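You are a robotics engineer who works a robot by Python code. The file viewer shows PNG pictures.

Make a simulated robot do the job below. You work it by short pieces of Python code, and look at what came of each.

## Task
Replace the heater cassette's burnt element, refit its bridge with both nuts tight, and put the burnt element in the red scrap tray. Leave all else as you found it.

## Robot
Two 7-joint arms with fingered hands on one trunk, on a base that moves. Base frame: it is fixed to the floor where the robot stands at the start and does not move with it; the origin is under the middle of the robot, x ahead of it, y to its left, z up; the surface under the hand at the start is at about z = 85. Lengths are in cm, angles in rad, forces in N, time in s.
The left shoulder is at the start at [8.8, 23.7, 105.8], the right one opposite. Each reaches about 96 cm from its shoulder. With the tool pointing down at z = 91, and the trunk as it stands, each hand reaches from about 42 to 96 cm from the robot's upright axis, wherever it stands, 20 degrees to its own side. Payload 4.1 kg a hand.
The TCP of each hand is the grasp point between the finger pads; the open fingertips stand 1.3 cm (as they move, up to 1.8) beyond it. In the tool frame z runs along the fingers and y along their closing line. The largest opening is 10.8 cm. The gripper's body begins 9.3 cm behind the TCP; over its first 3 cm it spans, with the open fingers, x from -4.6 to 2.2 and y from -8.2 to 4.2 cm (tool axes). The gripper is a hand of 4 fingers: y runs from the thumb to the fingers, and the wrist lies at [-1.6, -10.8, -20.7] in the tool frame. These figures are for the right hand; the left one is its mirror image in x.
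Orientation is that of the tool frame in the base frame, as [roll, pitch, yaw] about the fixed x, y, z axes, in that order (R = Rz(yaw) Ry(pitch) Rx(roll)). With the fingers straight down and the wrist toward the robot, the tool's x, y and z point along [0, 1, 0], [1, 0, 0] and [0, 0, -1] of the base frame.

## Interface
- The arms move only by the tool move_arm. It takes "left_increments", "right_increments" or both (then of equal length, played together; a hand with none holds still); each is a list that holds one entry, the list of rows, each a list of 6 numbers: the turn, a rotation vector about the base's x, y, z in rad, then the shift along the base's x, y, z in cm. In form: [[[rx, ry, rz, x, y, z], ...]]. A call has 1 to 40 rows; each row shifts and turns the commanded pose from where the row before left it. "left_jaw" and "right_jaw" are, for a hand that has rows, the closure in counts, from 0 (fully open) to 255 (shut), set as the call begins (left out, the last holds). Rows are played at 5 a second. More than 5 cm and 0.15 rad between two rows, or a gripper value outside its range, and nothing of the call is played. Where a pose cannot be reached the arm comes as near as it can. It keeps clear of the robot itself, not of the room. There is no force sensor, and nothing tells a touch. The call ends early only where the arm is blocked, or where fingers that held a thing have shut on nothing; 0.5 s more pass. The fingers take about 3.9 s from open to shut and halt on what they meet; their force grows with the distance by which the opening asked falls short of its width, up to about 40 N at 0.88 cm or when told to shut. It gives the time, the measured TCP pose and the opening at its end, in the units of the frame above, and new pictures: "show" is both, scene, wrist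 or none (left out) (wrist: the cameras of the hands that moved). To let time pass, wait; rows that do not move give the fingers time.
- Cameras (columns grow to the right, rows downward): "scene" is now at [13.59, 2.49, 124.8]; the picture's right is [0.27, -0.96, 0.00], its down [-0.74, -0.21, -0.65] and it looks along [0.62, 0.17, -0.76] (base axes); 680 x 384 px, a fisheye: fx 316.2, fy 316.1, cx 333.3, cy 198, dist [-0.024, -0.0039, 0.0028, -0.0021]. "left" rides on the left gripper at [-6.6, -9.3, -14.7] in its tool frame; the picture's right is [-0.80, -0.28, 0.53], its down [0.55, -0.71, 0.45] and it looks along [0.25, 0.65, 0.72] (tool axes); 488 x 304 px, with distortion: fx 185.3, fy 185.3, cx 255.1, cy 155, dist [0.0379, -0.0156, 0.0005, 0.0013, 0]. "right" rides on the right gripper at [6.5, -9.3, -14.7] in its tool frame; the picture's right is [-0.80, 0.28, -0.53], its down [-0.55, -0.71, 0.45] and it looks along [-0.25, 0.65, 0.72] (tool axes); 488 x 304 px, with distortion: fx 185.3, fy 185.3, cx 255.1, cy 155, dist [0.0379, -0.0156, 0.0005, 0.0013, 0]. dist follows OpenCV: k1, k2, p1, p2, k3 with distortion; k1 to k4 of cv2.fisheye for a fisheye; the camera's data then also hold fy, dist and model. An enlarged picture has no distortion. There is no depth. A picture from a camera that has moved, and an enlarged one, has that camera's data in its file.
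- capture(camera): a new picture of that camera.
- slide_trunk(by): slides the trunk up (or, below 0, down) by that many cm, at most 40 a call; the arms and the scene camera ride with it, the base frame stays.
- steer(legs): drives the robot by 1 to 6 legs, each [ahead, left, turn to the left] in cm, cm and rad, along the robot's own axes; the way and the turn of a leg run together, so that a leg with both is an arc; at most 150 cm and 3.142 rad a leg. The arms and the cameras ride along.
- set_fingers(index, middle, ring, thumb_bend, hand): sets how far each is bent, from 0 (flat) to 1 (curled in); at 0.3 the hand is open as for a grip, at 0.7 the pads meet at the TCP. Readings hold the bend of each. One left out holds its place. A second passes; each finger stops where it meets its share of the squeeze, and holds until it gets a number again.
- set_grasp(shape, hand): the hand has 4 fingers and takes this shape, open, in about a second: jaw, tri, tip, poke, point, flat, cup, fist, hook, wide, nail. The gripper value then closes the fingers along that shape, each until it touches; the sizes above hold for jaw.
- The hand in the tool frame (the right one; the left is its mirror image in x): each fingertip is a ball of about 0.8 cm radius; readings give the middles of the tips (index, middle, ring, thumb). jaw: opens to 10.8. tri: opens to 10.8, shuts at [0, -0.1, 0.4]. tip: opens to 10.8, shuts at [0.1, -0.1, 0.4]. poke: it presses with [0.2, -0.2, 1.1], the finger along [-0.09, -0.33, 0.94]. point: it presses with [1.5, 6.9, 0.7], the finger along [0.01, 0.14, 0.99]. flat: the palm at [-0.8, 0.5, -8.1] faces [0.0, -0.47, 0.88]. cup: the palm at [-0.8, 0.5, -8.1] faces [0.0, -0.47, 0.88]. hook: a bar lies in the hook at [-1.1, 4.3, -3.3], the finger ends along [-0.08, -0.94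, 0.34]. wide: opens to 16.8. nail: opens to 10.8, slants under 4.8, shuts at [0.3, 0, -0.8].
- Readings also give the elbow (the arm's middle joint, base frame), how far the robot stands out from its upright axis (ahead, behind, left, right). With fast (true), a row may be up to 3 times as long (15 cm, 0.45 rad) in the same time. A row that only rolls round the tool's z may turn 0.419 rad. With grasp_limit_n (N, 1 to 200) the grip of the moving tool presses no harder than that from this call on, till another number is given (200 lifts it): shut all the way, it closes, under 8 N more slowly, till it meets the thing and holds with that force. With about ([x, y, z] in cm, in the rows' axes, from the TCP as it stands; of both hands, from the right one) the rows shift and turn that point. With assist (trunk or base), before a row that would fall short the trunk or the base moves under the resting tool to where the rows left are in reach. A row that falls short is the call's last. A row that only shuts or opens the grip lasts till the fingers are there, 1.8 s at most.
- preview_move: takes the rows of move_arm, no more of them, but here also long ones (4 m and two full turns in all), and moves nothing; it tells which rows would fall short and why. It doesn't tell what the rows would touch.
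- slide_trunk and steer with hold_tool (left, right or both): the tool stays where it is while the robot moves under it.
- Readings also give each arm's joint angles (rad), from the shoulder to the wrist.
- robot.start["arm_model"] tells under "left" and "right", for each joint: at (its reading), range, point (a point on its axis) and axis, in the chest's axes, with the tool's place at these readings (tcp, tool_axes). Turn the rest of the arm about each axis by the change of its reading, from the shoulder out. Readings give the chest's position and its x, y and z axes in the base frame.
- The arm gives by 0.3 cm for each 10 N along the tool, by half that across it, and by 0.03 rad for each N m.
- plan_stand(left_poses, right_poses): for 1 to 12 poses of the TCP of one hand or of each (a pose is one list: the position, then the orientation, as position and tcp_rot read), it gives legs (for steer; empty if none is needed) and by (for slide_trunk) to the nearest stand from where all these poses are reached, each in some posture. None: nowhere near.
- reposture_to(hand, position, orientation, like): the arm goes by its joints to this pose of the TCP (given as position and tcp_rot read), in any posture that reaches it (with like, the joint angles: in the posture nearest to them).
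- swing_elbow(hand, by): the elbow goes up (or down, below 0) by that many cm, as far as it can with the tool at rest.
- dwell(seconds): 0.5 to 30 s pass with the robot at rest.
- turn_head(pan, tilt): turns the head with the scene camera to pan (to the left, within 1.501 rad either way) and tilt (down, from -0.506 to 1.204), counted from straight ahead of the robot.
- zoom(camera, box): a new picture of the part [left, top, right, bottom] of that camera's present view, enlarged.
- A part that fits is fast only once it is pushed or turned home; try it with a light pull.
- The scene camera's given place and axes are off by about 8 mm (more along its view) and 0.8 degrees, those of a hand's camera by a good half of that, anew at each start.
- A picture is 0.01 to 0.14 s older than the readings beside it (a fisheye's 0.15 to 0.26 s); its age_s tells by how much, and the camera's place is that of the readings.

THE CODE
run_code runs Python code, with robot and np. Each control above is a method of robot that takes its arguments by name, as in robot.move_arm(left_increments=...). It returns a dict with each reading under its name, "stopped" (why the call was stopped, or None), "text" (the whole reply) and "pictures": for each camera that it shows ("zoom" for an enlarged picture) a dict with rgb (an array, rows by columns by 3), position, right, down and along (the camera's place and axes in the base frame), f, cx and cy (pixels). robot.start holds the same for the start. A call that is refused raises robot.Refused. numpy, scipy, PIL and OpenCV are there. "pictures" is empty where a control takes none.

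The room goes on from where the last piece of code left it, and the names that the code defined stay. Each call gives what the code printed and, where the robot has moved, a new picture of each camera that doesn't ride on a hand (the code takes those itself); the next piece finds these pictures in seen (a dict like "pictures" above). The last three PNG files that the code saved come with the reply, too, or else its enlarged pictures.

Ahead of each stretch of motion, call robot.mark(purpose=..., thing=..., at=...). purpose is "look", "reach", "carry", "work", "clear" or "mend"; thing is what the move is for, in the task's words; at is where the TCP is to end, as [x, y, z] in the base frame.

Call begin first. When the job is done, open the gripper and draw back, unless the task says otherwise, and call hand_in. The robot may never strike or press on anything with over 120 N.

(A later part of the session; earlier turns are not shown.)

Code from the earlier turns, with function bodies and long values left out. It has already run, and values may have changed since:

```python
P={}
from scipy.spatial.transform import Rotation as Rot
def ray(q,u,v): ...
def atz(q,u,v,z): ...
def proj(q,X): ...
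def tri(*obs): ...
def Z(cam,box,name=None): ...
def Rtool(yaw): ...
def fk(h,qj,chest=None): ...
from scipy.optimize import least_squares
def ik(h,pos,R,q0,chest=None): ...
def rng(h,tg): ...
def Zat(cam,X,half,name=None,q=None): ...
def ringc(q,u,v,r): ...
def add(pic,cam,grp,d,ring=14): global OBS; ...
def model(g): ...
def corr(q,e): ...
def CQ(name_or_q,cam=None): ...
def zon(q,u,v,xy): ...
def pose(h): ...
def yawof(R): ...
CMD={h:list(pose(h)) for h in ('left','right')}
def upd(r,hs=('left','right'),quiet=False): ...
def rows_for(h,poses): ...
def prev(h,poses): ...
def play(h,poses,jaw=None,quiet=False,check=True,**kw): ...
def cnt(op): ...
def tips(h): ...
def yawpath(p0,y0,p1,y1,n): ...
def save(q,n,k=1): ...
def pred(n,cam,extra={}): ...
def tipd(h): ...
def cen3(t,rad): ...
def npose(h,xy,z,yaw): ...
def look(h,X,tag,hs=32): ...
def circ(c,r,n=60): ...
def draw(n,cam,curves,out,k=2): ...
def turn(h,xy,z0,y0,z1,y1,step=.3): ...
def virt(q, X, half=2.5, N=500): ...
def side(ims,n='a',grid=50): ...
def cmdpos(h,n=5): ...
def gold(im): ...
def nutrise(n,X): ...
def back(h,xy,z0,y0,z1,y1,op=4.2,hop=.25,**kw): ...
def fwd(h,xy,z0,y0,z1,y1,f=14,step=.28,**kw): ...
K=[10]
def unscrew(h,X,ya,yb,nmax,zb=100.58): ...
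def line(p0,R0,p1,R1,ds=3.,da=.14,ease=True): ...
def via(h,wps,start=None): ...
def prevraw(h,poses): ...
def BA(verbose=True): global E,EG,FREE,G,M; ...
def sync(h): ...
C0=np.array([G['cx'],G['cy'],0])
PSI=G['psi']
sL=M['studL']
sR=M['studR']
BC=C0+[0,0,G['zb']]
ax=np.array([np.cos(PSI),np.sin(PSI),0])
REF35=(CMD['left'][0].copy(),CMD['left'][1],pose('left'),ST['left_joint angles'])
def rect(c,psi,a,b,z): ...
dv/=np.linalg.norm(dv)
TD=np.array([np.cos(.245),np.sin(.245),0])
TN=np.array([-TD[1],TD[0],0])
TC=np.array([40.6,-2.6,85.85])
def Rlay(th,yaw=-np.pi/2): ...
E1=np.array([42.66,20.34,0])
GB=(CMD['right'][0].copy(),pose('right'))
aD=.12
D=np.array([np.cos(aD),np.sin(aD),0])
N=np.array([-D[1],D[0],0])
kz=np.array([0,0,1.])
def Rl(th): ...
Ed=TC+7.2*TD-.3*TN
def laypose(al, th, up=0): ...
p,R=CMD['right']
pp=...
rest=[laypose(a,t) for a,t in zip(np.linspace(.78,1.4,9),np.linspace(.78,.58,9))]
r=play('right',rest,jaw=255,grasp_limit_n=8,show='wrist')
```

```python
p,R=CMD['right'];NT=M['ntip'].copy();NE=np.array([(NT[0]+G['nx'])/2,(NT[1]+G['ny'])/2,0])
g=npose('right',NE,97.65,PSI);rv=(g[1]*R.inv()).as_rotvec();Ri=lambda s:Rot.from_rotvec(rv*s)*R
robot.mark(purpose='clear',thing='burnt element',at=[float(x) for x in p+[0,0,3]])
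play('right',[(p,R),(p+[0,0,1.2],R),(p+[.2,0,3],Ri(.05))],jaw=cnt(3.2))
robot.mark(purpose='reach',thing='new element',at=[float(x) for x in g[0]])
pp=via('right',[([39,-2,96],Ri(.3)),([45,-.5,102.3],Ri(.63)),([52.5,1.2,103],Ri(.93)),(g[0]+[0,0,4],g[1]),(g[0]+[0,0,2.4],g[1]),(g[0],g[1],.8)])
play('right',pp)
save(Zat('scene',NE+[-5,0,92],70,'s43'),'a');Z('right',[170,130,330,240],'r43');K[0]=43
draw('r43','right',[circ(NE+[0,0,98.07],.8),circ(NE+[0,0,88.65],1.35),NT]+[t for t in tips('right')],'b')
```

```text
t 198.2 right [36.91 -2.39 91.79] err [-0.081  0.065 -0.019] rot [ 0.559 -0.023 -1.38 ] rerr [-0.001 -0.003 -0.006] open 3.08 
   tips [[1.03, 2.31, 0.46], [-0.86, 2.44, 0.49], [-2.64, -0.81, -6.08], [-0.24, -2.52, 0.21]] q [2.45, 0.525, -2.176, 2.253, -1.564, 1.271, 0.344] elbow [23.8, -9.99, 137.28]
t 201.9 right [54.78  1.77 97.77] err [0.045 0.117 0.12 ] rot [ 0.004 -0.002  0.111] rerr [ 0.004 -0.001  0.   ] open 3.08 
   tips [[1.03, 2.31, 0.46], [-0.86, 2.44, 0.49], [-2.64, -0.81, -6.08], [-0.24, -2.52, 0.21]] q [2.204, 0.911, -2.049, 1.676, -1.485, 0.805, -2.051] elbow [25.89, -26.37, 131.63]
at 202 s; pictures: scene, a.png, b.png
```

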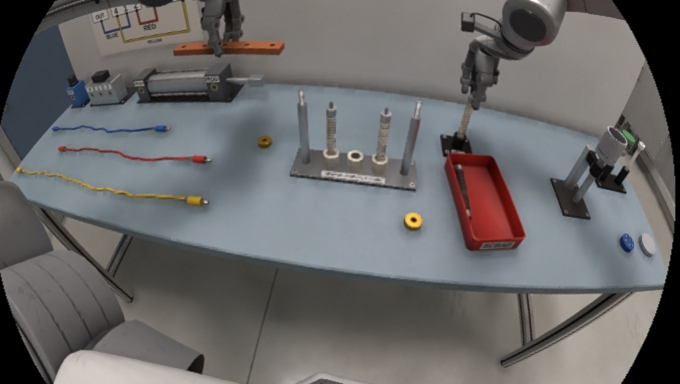

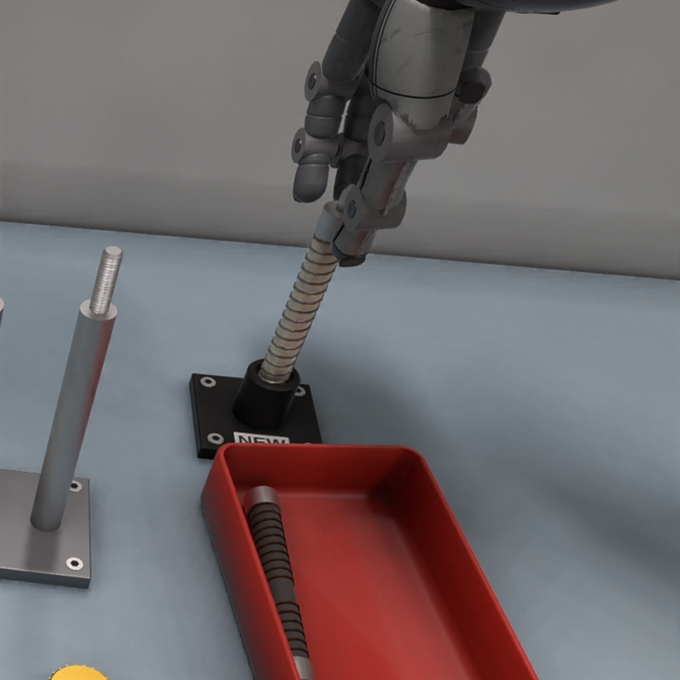

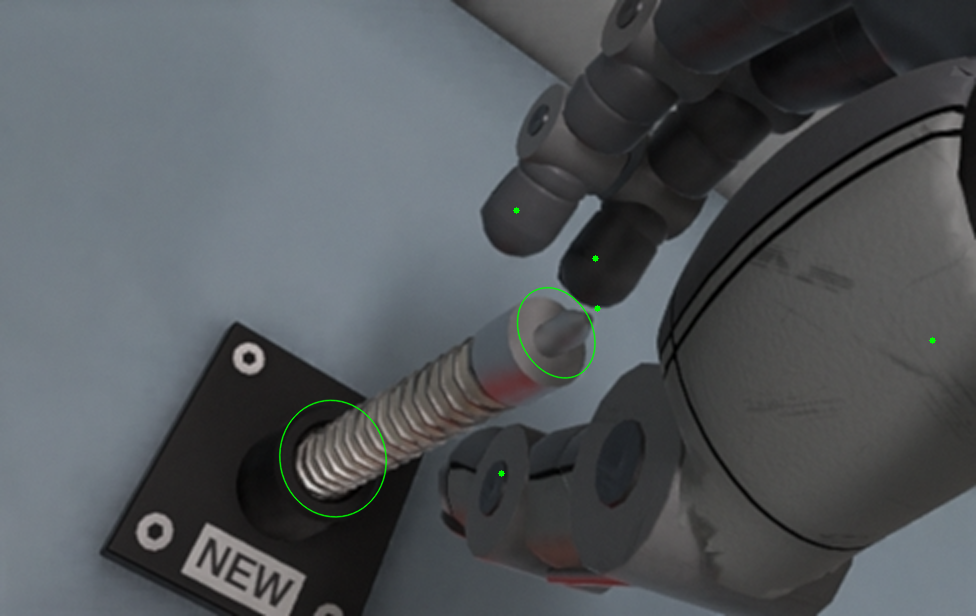

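```python
q=CQ('r43','right');d=atz(q,273.5,169.5,98.03)-atz(q,276.5,163,98.18);print(d)
p,R=CMD['right'];p=p+d*.8
play('right',[(p,R)]*7,jaw=255,grasp_limit_n=18)
GN=(CMD['right'][0].copy(),pose('right'));Z('right',[170,160,290,250],'r44')
robot.mark(purpose='carry',thing='new element',at=[42.5,20.28,97.55])
up=p+[0,0,4.4];tg=GB[0]+[0.03,0,3.3]
pp=via('right',[(p+[0,0,2.7],R,.55),(up,R,.9),([53.5,5,102.3],R,2),([49.5,17.5,102.3],R,3),(tg+ax*4.5+[0,0,1],R,2),(tg+ax*1+[0,0,.6],R,1.3),(tg,R,.6)])
play('right',pp)
Zat('scene',C0+[0,0,92],45,'s45');Z('right',[170,160,290,250],'r45');K[0]=45
save(P['s45'],'a');save(P['r44'],'b',2);save(P['r45'],'c',2)
```

```text
[-0.182 -0.06  -0.15 ]
t 203.8 right [54.65  1.61 97.6 ] err [0.061 0.005 0.07 ] rot [ 0.004 -0.003  0.111] rerr [ 0.004 -0.002  0.   ] open 0.61 
   tips [[0.93, 0.9, 0.51], [-0.99, 1.06, 0.43], [-2.74, -0.7, -6.81], [-0.03, -1.23, 0.27]] q [2.206, 0.913, -2.053, 1.684, -1.492, 0.803, -2.042] elbow [25.92, -26.22, 131.82]
t 208.8 right [ 42.44  20.29 101.01] err [-0.077  0.007  0.11 ] rot [ 0.004 -0.002  0.111] rerr [ 0.004 -0.001  0.   ] open 0.51 
   tips [[0.99, 0.93, 0.39], [-0.97, 1.1, 0.46], [-2.67, -0.49, -7.1], [-0.03, -1.23, 0.27]] q [2.438, 0.555, -1.937, 1.716, -1.37, 0.93, -1.662] elbow [23.86, -10.93, 137.55]
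at 209 s; pictures: scene, a.png, b.png, c.png
```

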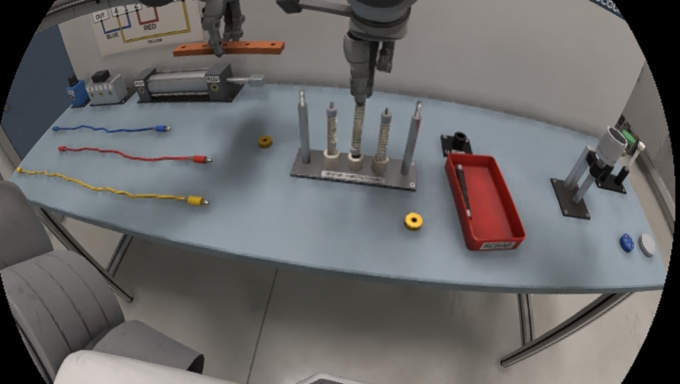

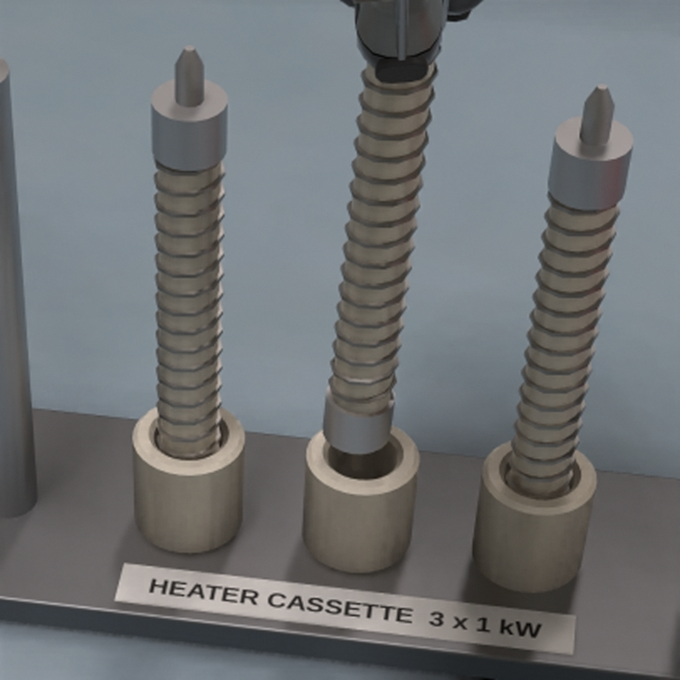

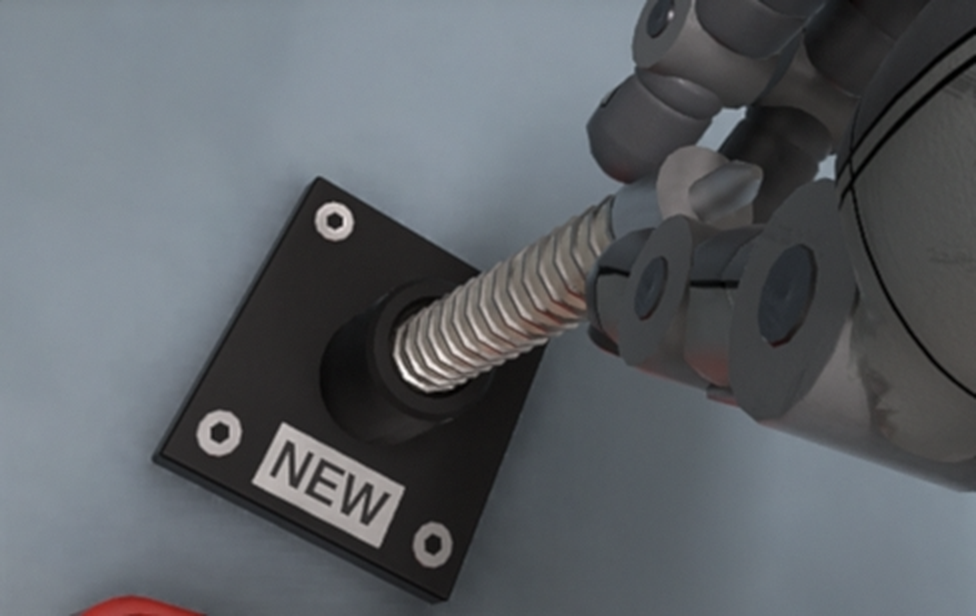

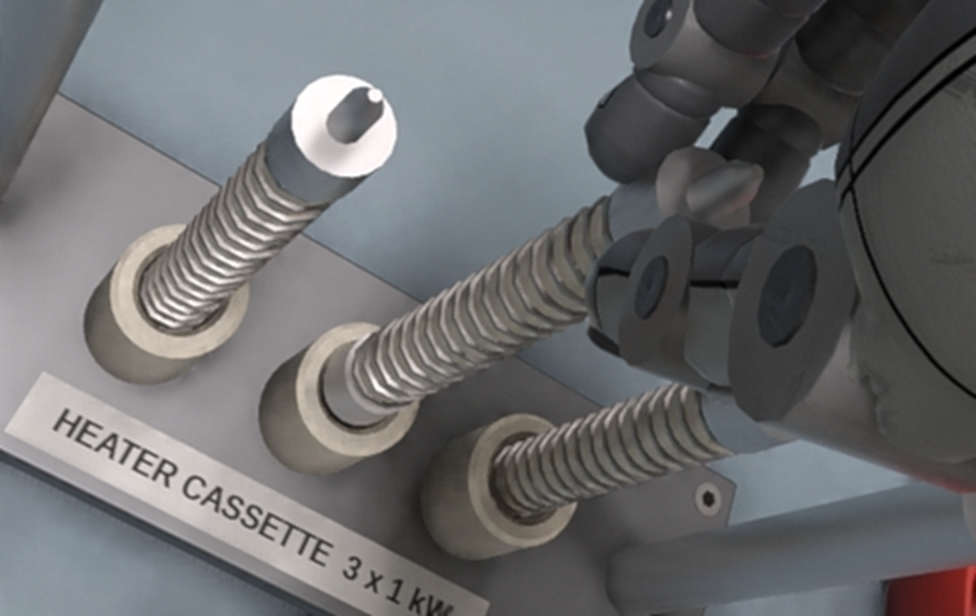

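```python
qs=CQ('s45','scene');qr=CQ('r45','right')
a=tri((qs,362,454),(qr,179,194));b=tri((qs,357,429),(qr,179.5,192.5));print(a,b,b[0]-a[0])
draw('r45','right',[circ(atz(qr,179,194,88.6),1.35),circ(atz(qr,179.5,192.5,89.35),.8)],'b')
draw('s45','scene',[circ(atz(qs,362,454,88.6),1.35),circ(atz(qs,357,429,89.35),.8)],'a',1)
print(atz(qr,179.5,192.5,89.35)-atz(qr,179,194,88.6),atz(qs,357,429,89.35)-atz(qs,362,454,88.6))
```

```text
(array([42.525, 20.404, 88.925]), array([0.003, 0.003])) (array([42.257, 20.568, 89.868]), array([0.05, 0.05])) [-0.268  0.164  0.944]
[-0.22   0.167  0.75 ] [-0.004  0.168  0.75 ]
at 209 s; pictures: b.png, a.png
```

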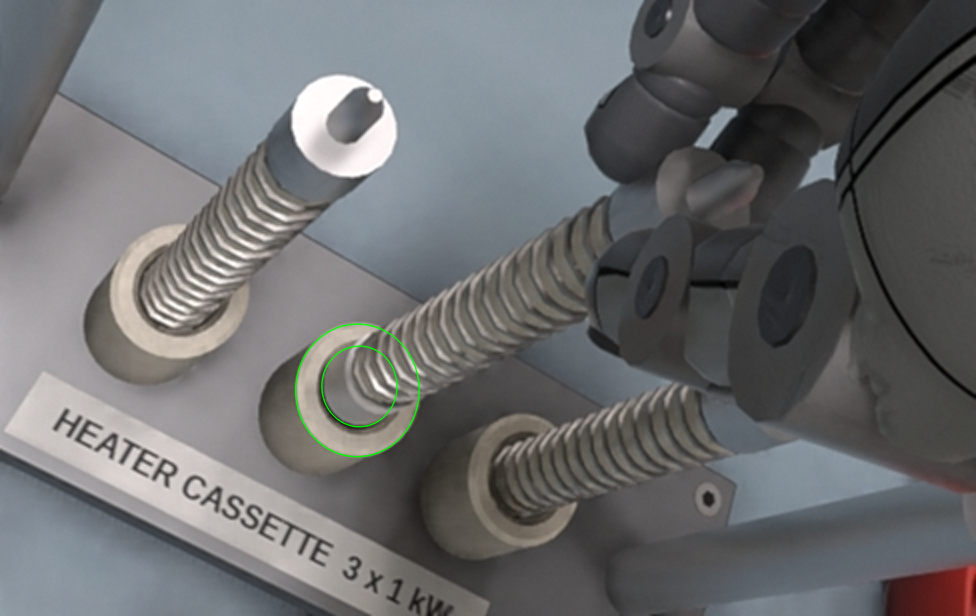

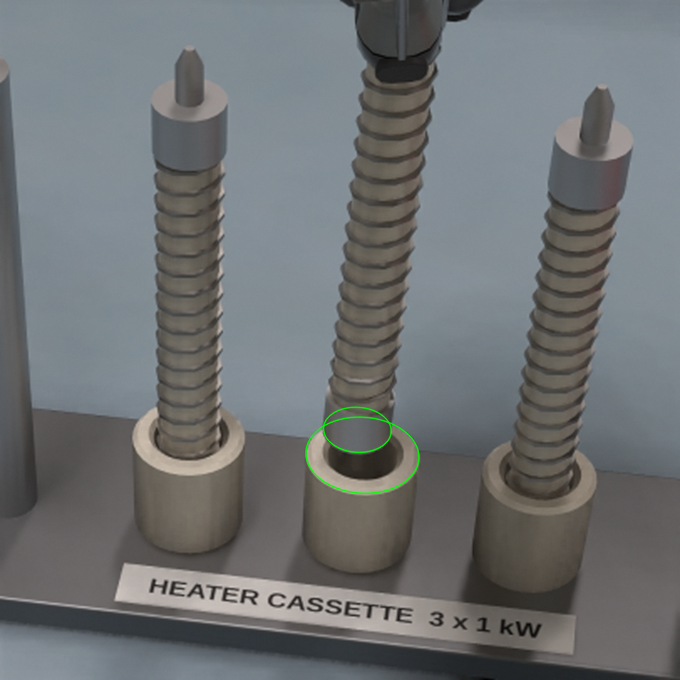

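```python
p,R=CMD['right'];c=np.array([.24,-.17,0])
robot.mark(purpose='work',thing='new element',at=[42.55,20.28,97.5])
play('right',[(p+c+[0,0,-.15],R),(p+c+[0,0,-.45],R),(p+c+[0,0,-.8],R),(p+c+[0,0,-1.15],R),(p+c+[0,0,-1.5],R)])
Zat('scene',C0+[0,0,92],45,'s46');Z('right',[170,160,290,250],'r46');K[0]=46
save(P['s46'],'a');save(P['r46'],'c',2)
```

```text
t 210.2 right [42.86 20.16 99.48] err [0.103 0.047 0.08 ] rot [ 0.004 -0.002  0.111] rerr [ 0.004 -0.001  0.   ] open 0.52 
   tips [[0.99, 0.93, 0.39], [-0.8, 1.1, 0.53], [-2.67, -0.49, -7.1], [-0.03, -1.23, 0.27]] q [2.423, 0.543, -1.95, 1.73, -1.403, 0.911, -1.628] elbow [24.26, -10.65, 136.92]
at 210 s; pictures: scene, a.png, c.png
```

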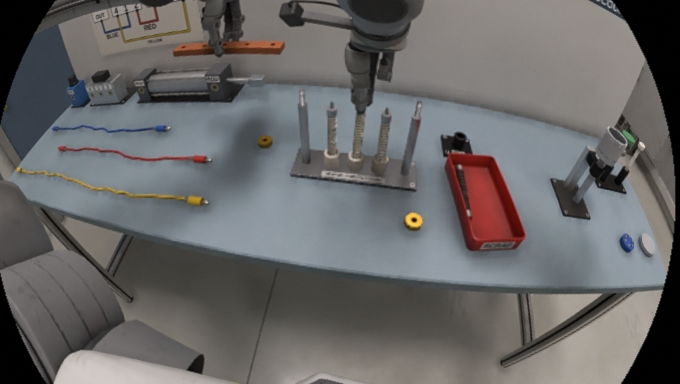

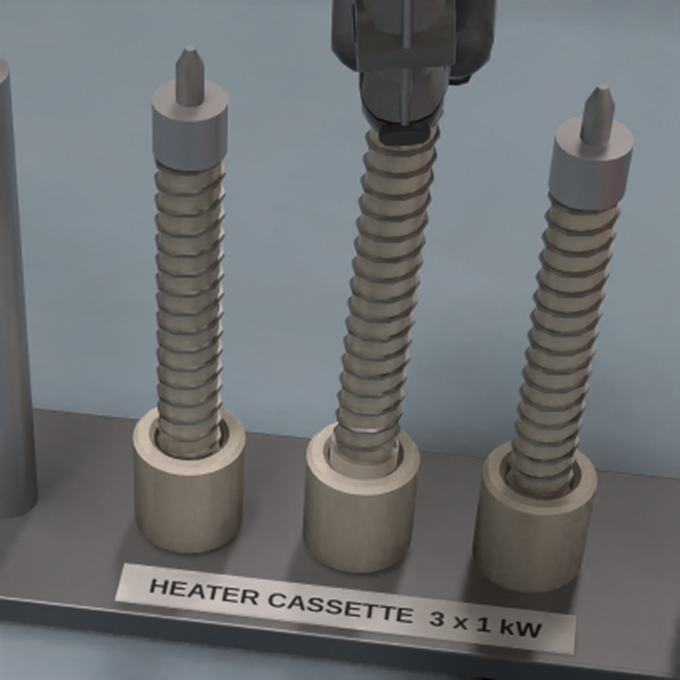

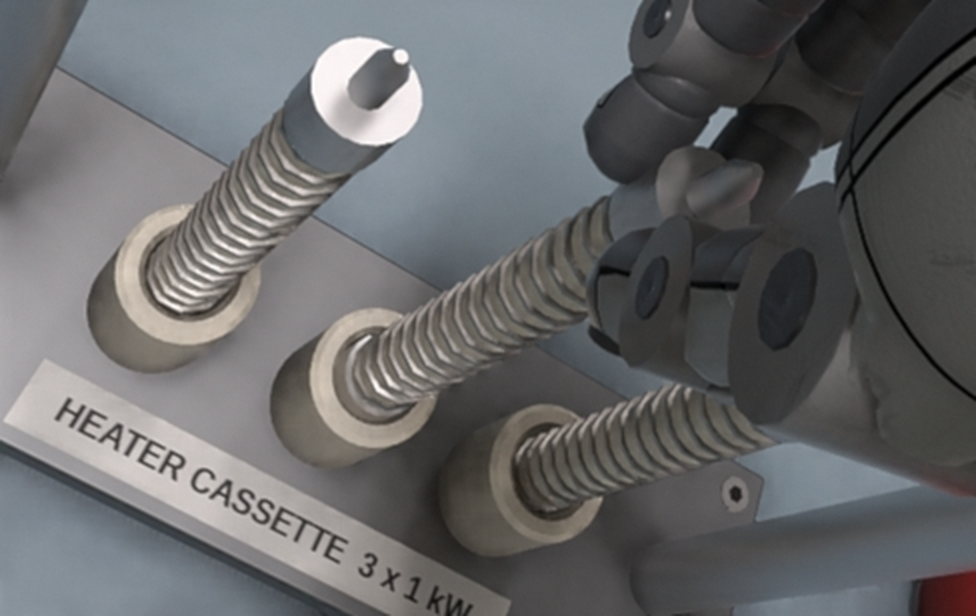

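```python
p,R=CMD['right'];xy=GB[0][:2]
play('right',[(np.r_[(p[:2]+xy)/2,99.05],R),(np.r_[xy,98.65],R),(np.r_[xy,98.25],R),(np.r_[xy,97.9],R),(np.r_[xy,97.6],R),(np.r_[xy,97.35],R),(np.r_[xy,97.2],R)])
Zat('scene',C0+[0,0,92],45,'s47');Z('right',[170,160,290,250],'r47');K[0]=47
save(P['s47'],'a');save(P['r47'],'c',2)
```

```text
t 212.2 right [42.7  20.31 97.59] err [0.213 0.027 0.39 ] rot [ 0.003 -0.005  0.108] rerr [ 0.003 -0.004 -0.003] open 0.56 
   tips [[0.99, 0.93, 0.39], [-0.87, 1.14, 0.37], [-2.67, -0.49, -7.1], [-0.03, -1.23, 0.27]] q [2.409, 0.513, -1.96, 1.744, -1.445, 0.892, -1.571] elbow [24.74, -9.82, 136.14]
at 212 s; pictures: scene, a.png, c.png
```

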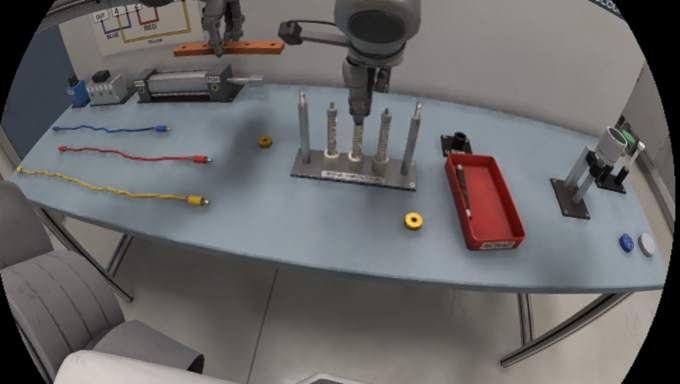

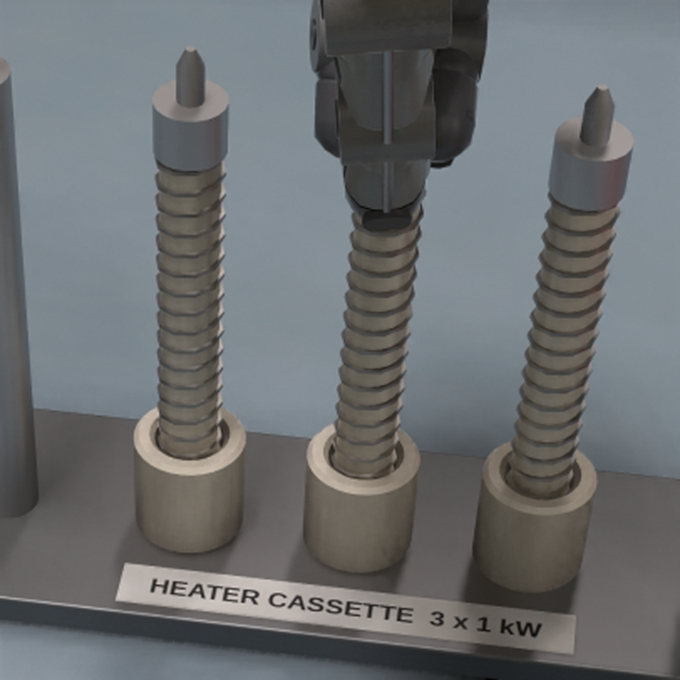

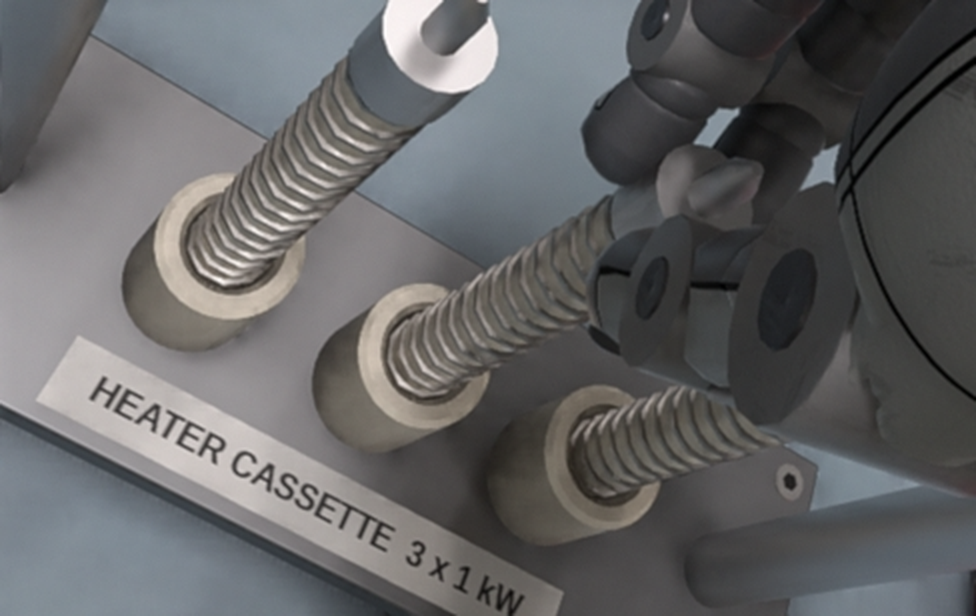

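```python
p,R=CMD['right'];p=p+[0,0,.3]
robot.mark(purpose='clear',thing='new element',at=[39,-2,103])
play('right',[(p,R)]*5,jaw=cnt(3.3))
pp=via('right',[(p+[0,0,4],R,1.4),(p+[0,-.8,6.4],R),([39.5,1,104],Rtool(.5),3.5),([39,-2,103.5],Rtool(.6))])
play('right',pp)
save(Zat('scene',C0+[0,0,93.5],52,'s48'),'a');save(Zat('right',C0+[0,0,93.5],42,'r48'),'b',2);save(Z('left',[180,110,380,250],'l48'),'c',2);K[0]=48
```

```text
t 213.7 right [42.65 20.3  97.41] err [ 0.163  0.017 -0.09 ] rot [ 0.005 -0.001  0.11 ] rerr [ 0.005 -0.    -0.001] open 3.38 
   tips [[0.84, 2.43, 0.42], [-0.89, 2.36, 0.38], [-2.63, -0.7, -5.95], [-0.27, -2.48, 0.3]] q [2.409, 0.515, -1.958, 1.745, -1.443, 0.892, -1.571] elbow [24.77, -9.99, 136.45]
t 216.7 right [ 39.1   -2.12 103.49] err [ 0.1  -0.12 -0.01] rot [ 0.001 -0.007  0.597] rerr [ 0.005 -0.005 -0.003] open 3.33 
   tips [[0.84, 2.43, 0.42], [-0.89, 2.36, 0.38], [-2.63, -0.7, -5.95], [-0.27, -2.48, 0.3]] q [2.279, 1.335, -1.915, 2.094, -1.314, 0.801, -2.571] elbow [16.17, -38.88, 130.74]
at 217 s; pictures: scene, a.png, b.png, c.png
```

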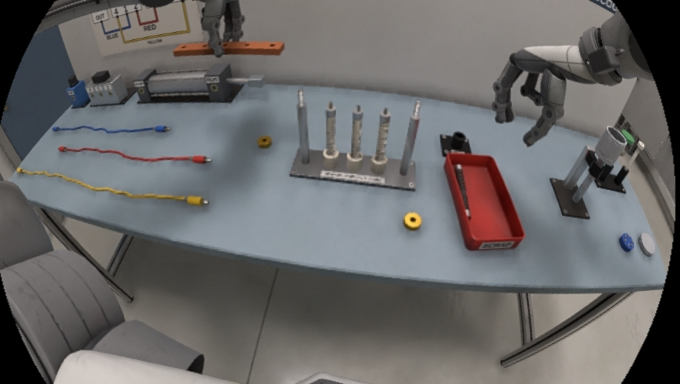

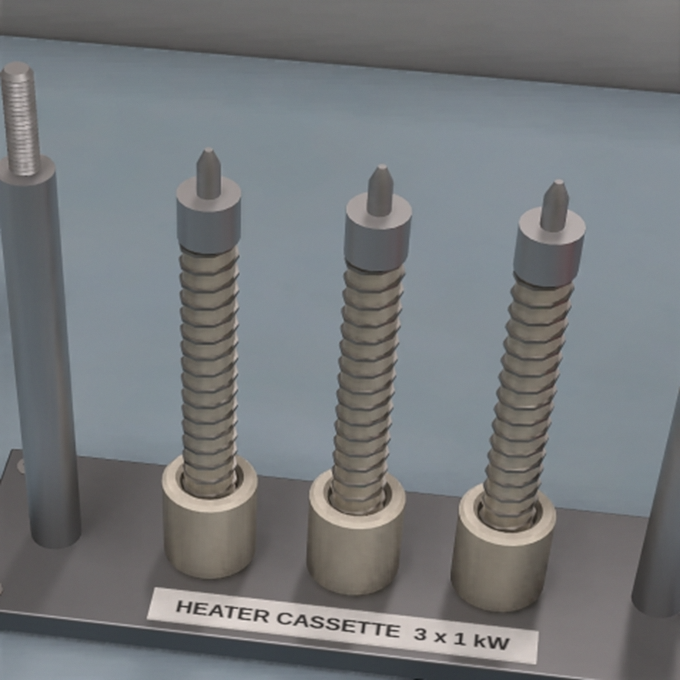

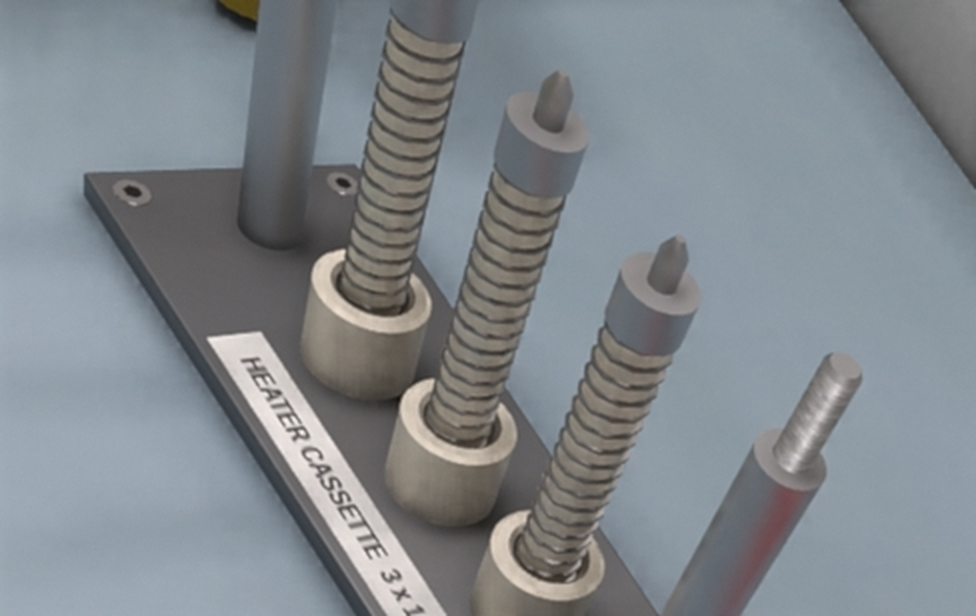

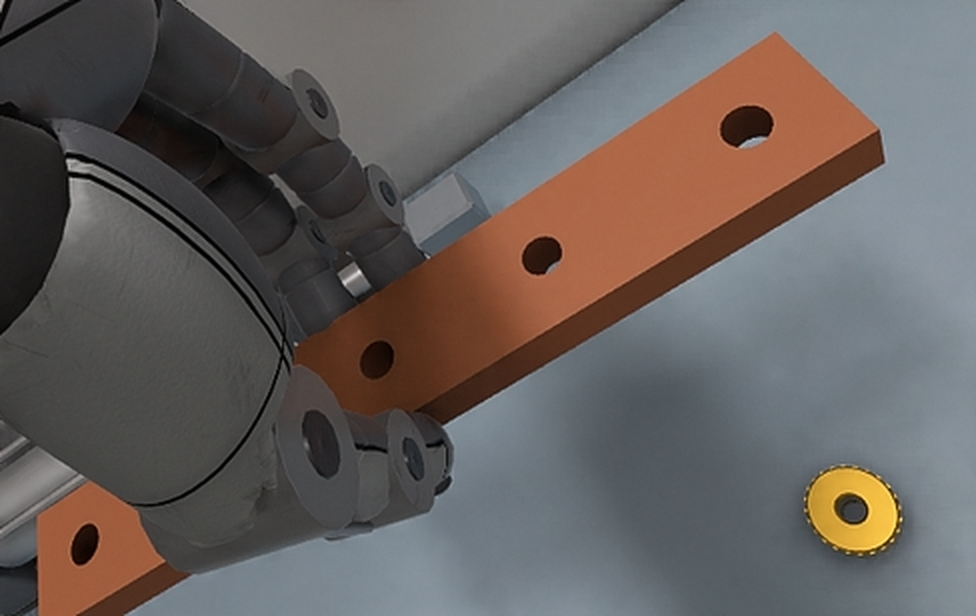

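```python
L_,w_,l_,t_,d_=G['L'],1.49,G['l'],1.19,G['d']
BM=dict(hR=[0,-L_,0],hL=[0,L_,0],h0=[0,d_,0],h1=[0,0,0],h2=[0,-d_,0],BR=[w_,-l_,0],FR=[-w_,-l_,0],FRb=[-w_,-l_,-t_],BL=[w_,l_,0],FL=[-w_,l_,0],FLb=[-w_,l_,-t_],BRb=[w_,-l_,-t_])
def fitbridge(views,x0=None):
    def f(x):
        R=Rot.from_euler('z',PSI)*Rot.from_rotvec(x[:3]);r=[]
        for q,d,k in views:
            for n,uv in d.items(): r.append(proj(q,x[3:]+R.apply(BM[n]))[0]-((np.array(uv)+.5)/k-.5))
        return np.concatenate(r)
    s=least_squares(f,np.r_[0,0,0,pose('left')[0] if x0 is None else x0]);return s.x,np.abs(s.fun).max()
d34=dict(hR=(742.5,121),h2=(538,252.5),h1=(375.5,357.5),hL=(91,541),BR=(772,25),FR=(877,122),FRb=(884,154),BL=(47,513))
d48=dict(hR=(747,126),h2=(541.5,256),h1=(377,359),hL=(84.5,544),BR=(776,32),FR=(879,129),FRb=(885,162),BL=(38,515))
d32=dict(hR=(744,124),h2=(539,254),h1=(374,356),BR=(774,30),FR=(878,128),FRb=(883,160),BL=(40,508))
print(fitbridge([(CQ('l32','left'),d32,2)],BC))
x34,e=fitbridge([(CQ('l34','left'),d34,2)],BC);print(x34,e)
x48,e=fitbridge([(CQ('l34','left'),d48,2)],BC);print(x48,e,x48-x34)
print(cmdpos('left').mean(0)+pose('left')[0]-CMD['left'][0])
```

```text
(array([-0.005, -0.004, -0.003, 42.67 , 20.46 , 99.451]), 0.5317733051609821)
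[  0.011   0.008   0.002  42.724  20.316 101.478] 0.6700886014509422
[  0.037   0.001   0.007  42.667  20.289 101.482] 0.3564519927009542 [ 0.026 -0.006  0.006 -0.057 -0.027  0.004]
[0.02  0.029 0.002]
at 217 s; pictures: scene
```

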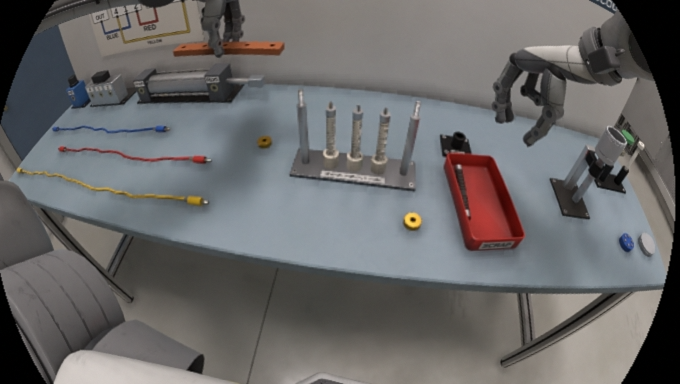

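```python
p,R=CMD['left']
Rt=Rot.from_rotvec(-ax*.038+[0,0,-.006])*REF35[1];pt=REF35[0]+[.04,.03,0]
robot.mark(purpose='carry',thing='bridge',at=[float(pt[0]),float(pt[1]),99.0])
play('left',via('left',[([46.5,42,105.5],R,1.6),(pt+[.2,3,2.4],Rt,3),(pt+[0,.5,1.7],Rt,1.5),(pt+[0,0,.9],Rt),(pt,Rt,.45)]))
def look3(t):
    save(Zat('scene',BC+[0,0,1],76,'s'+t),'a',2);save(Z('left',[180,110,380,250],'l'+t),'b',2);save(Zat('right',BC+[0,-1,1],60,'r'+t),'c',2)
look3('49');K[0]=49
```

```text
t 220.8 left [ 42.81  20.55 102.53] err [0.092 0.1   0.03 ] rot [-0.005  0.003  0.1  ] rerr [ 0.003  0.003 -0.011] open 2.76 
   tips [[-1.01, 1.9, 0.38], [1.02, 1.8, 0.28], [2.71, -0.44, -7.13], [0.09, -2.36, 0.27]] q [2.342, 1.105, -1.929, 2.419, 1.405, -1.147, 1.885] elbow [19.89, 51.52, 134.5]
at 221 s; pictures: scene, a.png, b.png, c.png
```

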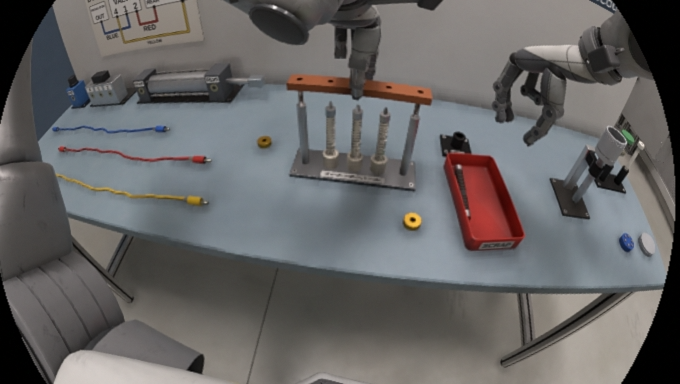

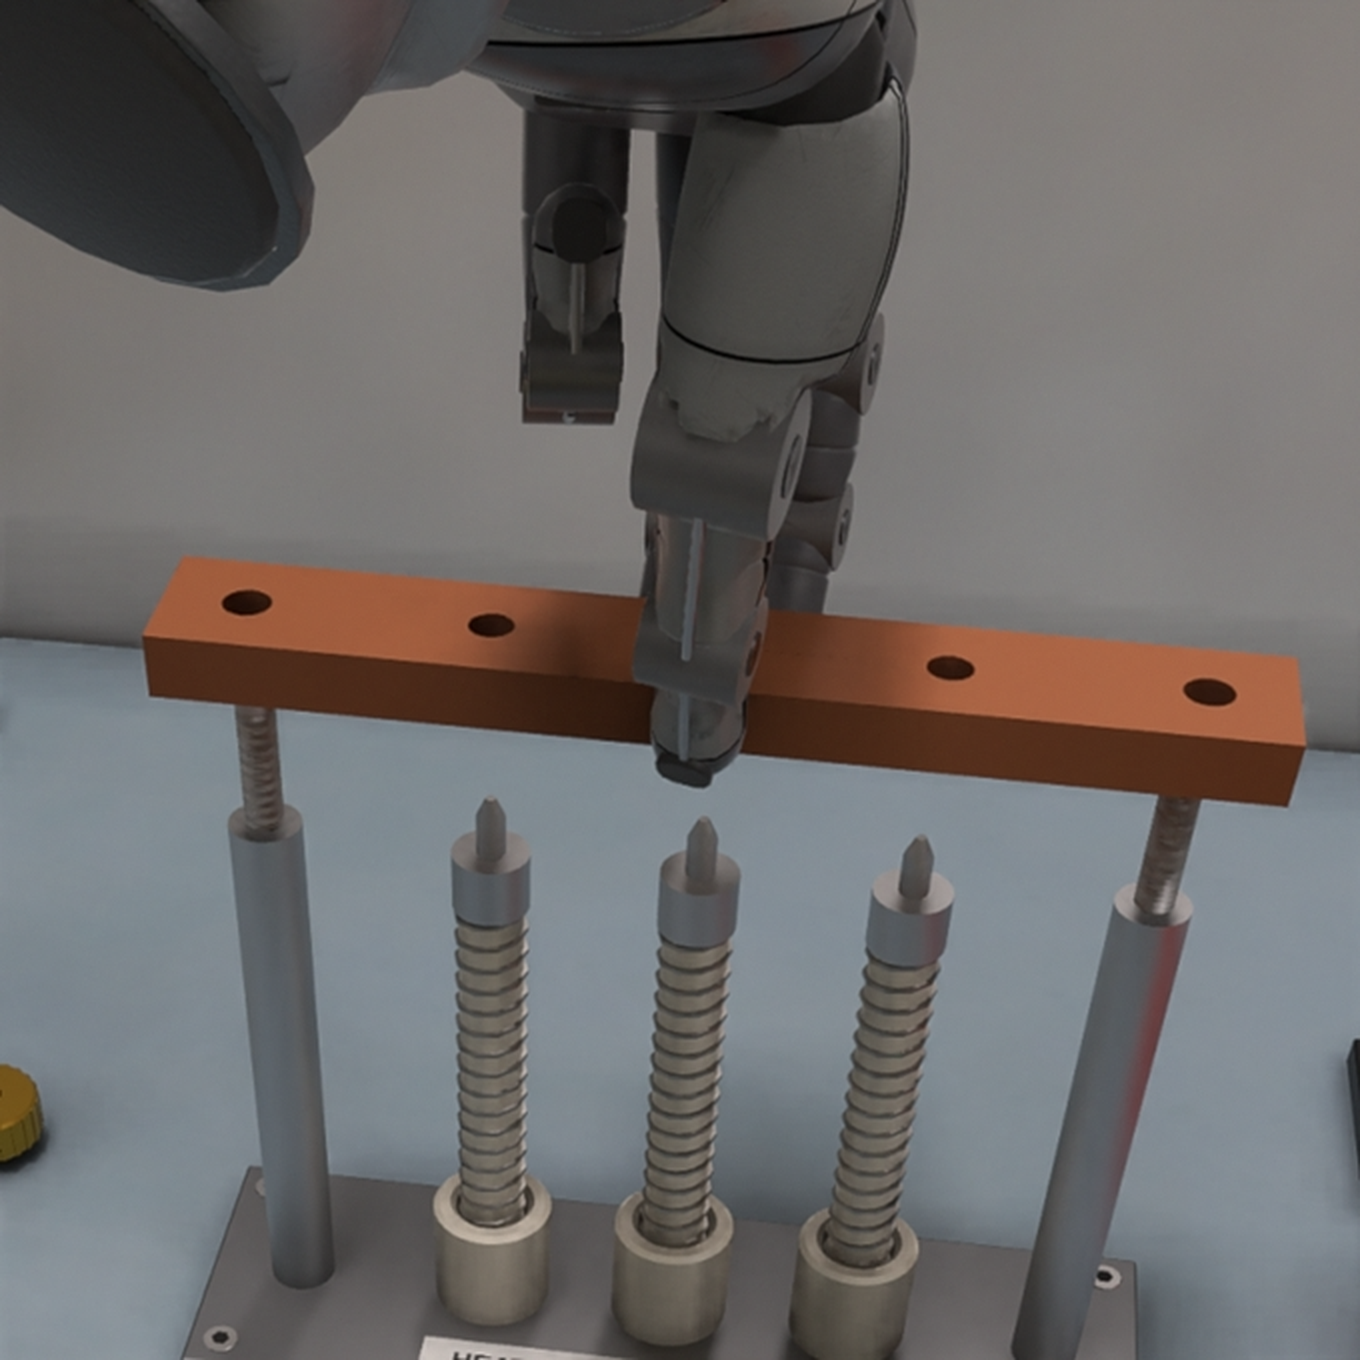

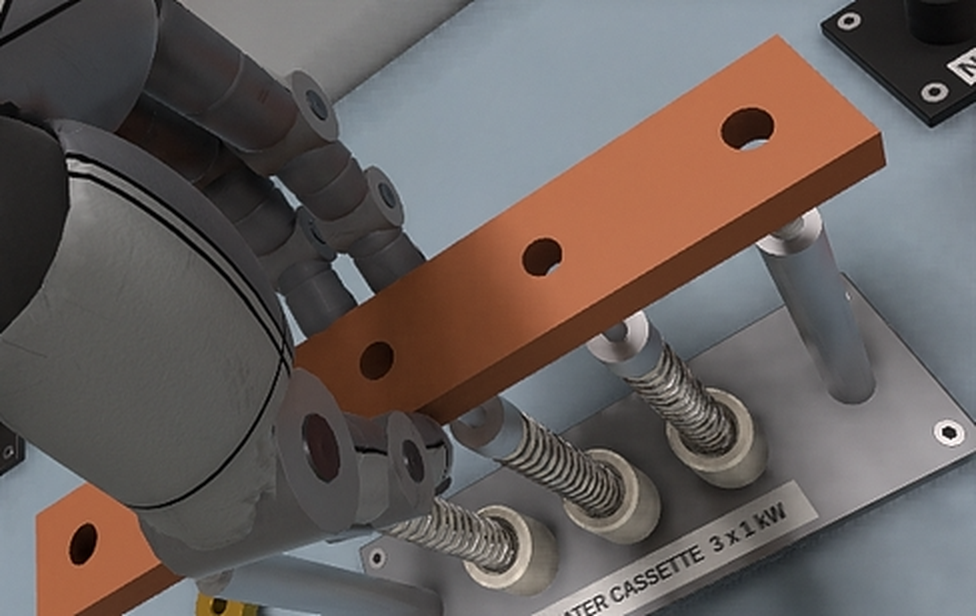

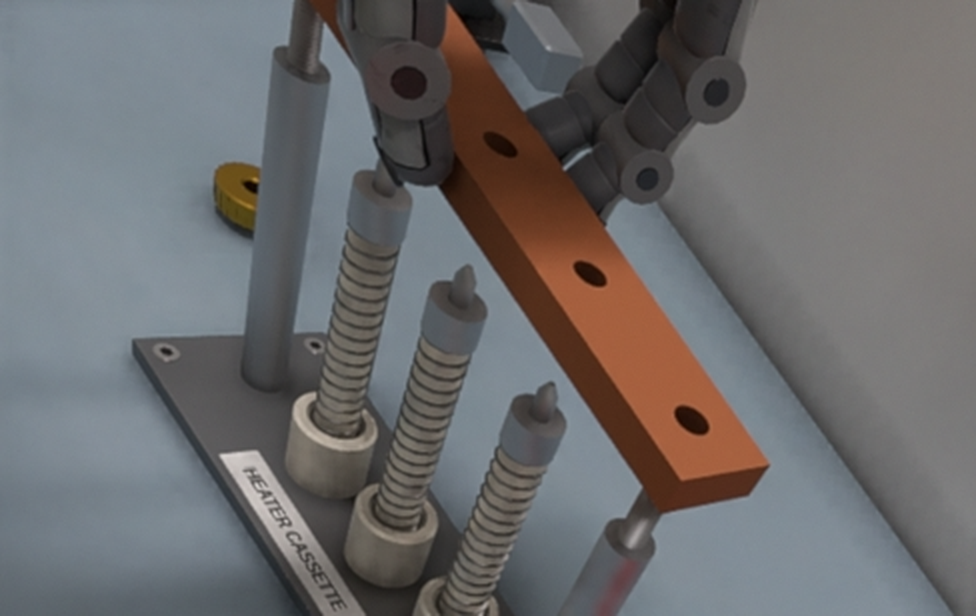

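```python
LM=dict(M);LM['pL']=np.r_[sL[:2],98.27];LM['pR']=np.r_[sR[:2],98.27]
def refit(n,cam,d,k=2):
    def f(e):
        q=corr(P[n],E[cam]+e)
        return np.concatenate([(proj(q,LM[a])[0]-((np.array(uv)+.5)/k-.5))/(.35 if a[0]=='p' or a[:4]=='stud' else .7) for a,uv in d.items()]+[e/[.004,.004,.004,.1,.1,.1]])
    s=least_squares(f,np.zeros(6));print(n,s.x,np.abs(s.fun).max().round(1));return corr(P[n],E[cam]+s.x)
qs=refit('s49','scene',dict(pL=(265,822),pR=(1153.5,906),sFL=(220,1337),sBR=(1105,1276)))
ql=refit('l49','left',dict(pR=(788,227),sFR=(948,432),sBL=(377,557),nFL=(934,91),nBL=(848,20)))
qr=refit('r49','right',dict(pL=(301,65),pR=(632,540),sFL=(166,351),sBL=(315,345)))
vs=(qs,dict(hL=(247,602),h0=(491,625),h2=(950.5,668),hR=(1210,692),FL=(143,635),FLb=(150,695),BL=(183,556),BR=(1298,659),FR=(1305,745),FRb=(1288,806)),2)
vl=(ql,dict(hR=(747.5,129),h2=(542,257),h1=(376.5,360),hL=(82.5,544),BR=(777,35),FR=(881,132),FRb=(886,165),BL=(36,515)),2)
vr=(qr,dict(hR=(691,420),h2=(590,273.5),h1=(500,144),BR=(769,465),FR=(681,480),FRb=(664,511),BRb=(750,495)),2)
def rep(x):
    R=Rot.from_euler('z',PSI)*Rot.from_rotvec(x[:3])
    print(x[:3],'L',x[3:]+R.apply([0,L_,-t_])-sL,'R',x[3:]+R.apply([0,-L_,-t_])-sR)
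for v in ([vs,vl,vr],[vs,vl],[vs,vr],[vl,vr]):
    x,e=fitbridge(v);rep(x);print(e)
```

```text
s49 [-0.    -0.    -0.     0.082 -0.075  0.097] 1.5
l49 [-0.002  0.003  0.001 -0.015 -0.067 -0.079] 0.8
r49 [-0.     0.001  0.001  0.008 -0.15   0.012] 1.5
[ 0.004  0.003 -0.009] L [-0.02   0.032  0.792] R [-0.174  0.016  0.727]
2.236277407916191
[ 0.008 -0.001 -0.003] L [-0.028  0.01   0.805] R [-0.083  0.005  0.673]
2.016423222112735
[-0.     0.005 -0.017] L [-0.038 -0.011  0.794] R [-0.328 -0.041  0.802]
1.3753940047312199
[ 0.007  0.011 -0.007] L [-0.03   0.084  0.811] R [-0.158  0.07   0.694]
1.8123085522852307
at 221 s; pictures: none, as the robot has not moved
```

```python
def u2(uv,k=2):return (np.array(uv)+.5)/k-.5
def lat(qa,uva,za,qb,uvb,zb):
    A=atz(qa,*u2(uva),za);B=atz(qb,*u2(uvb),zb);v=(A-qa['position'])[:2];v/=np.linalg.norm(v);n=np.array([-v[1],v[0]]);return n,n@(B-A)[:2],v@(B-A)[:2]
zt=102.87
print('R scene',lat(CQ('s49','scene'),(1153.5,906),98.27,CQ('s49','scene'),(1210,692),zt))
print('R right',lat(CQ('r49','right'),(632,540),98.27,CQ('r49','right'),(691,420),zt))
print('R right stud',lat(CQ('r48','right'),(842,367),100.93,CQ('r49','right'),(691,420),zt))
print('  post vs stud',lat(CQ('r48','right'),(842,367),100.93,CQ('r48','right'),(790,459),98.27),lat(CQ('r48','right'),(842,367),100.93,CQ('r49','right'),(632,540),98.27))
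print('R left',lat(CQ('l49','left'),(788,227),98.27,CQ('l49','left'),(747.5,129),zt))
print('L scene',lat(CQ('s49','scene'),(265,822),98.27,CQ('s49','scene'),(247,602),zt))
save(Zat('right',sR,24,'r49R'),'a',2);save(Zat('right',sL,24,'r49L'),'b',2);save(Zat('left',sR,26,'l49R'),'c',2)
```

```text
R scene (array([0.046, 0.999]), -0.05230395390095107, -0.19470207298274844)
R right (array([-0.646,  0.764]), 0.20215978834191256, -0.2636181054012413)
R right stud (array([-0.643,  0.766]), 0.1443563915242376, -0.5020156382947495)
  post vs stud (array([-0.643,  0.766]), -0.028761678977901804, 0.04249694186010747) (array([-0.643,  0.766]), -0.056844140586293376, -0.23766467575398995)
R left (array([0.169, 0.986]), 0.019786263590663766, -0.16618282828342792)
L scene (array([-0.373,  0.928]), -0.012307068057103987, 0.07159783983376104)
at 221 s; pictures: a.png, b.png, c.png
```

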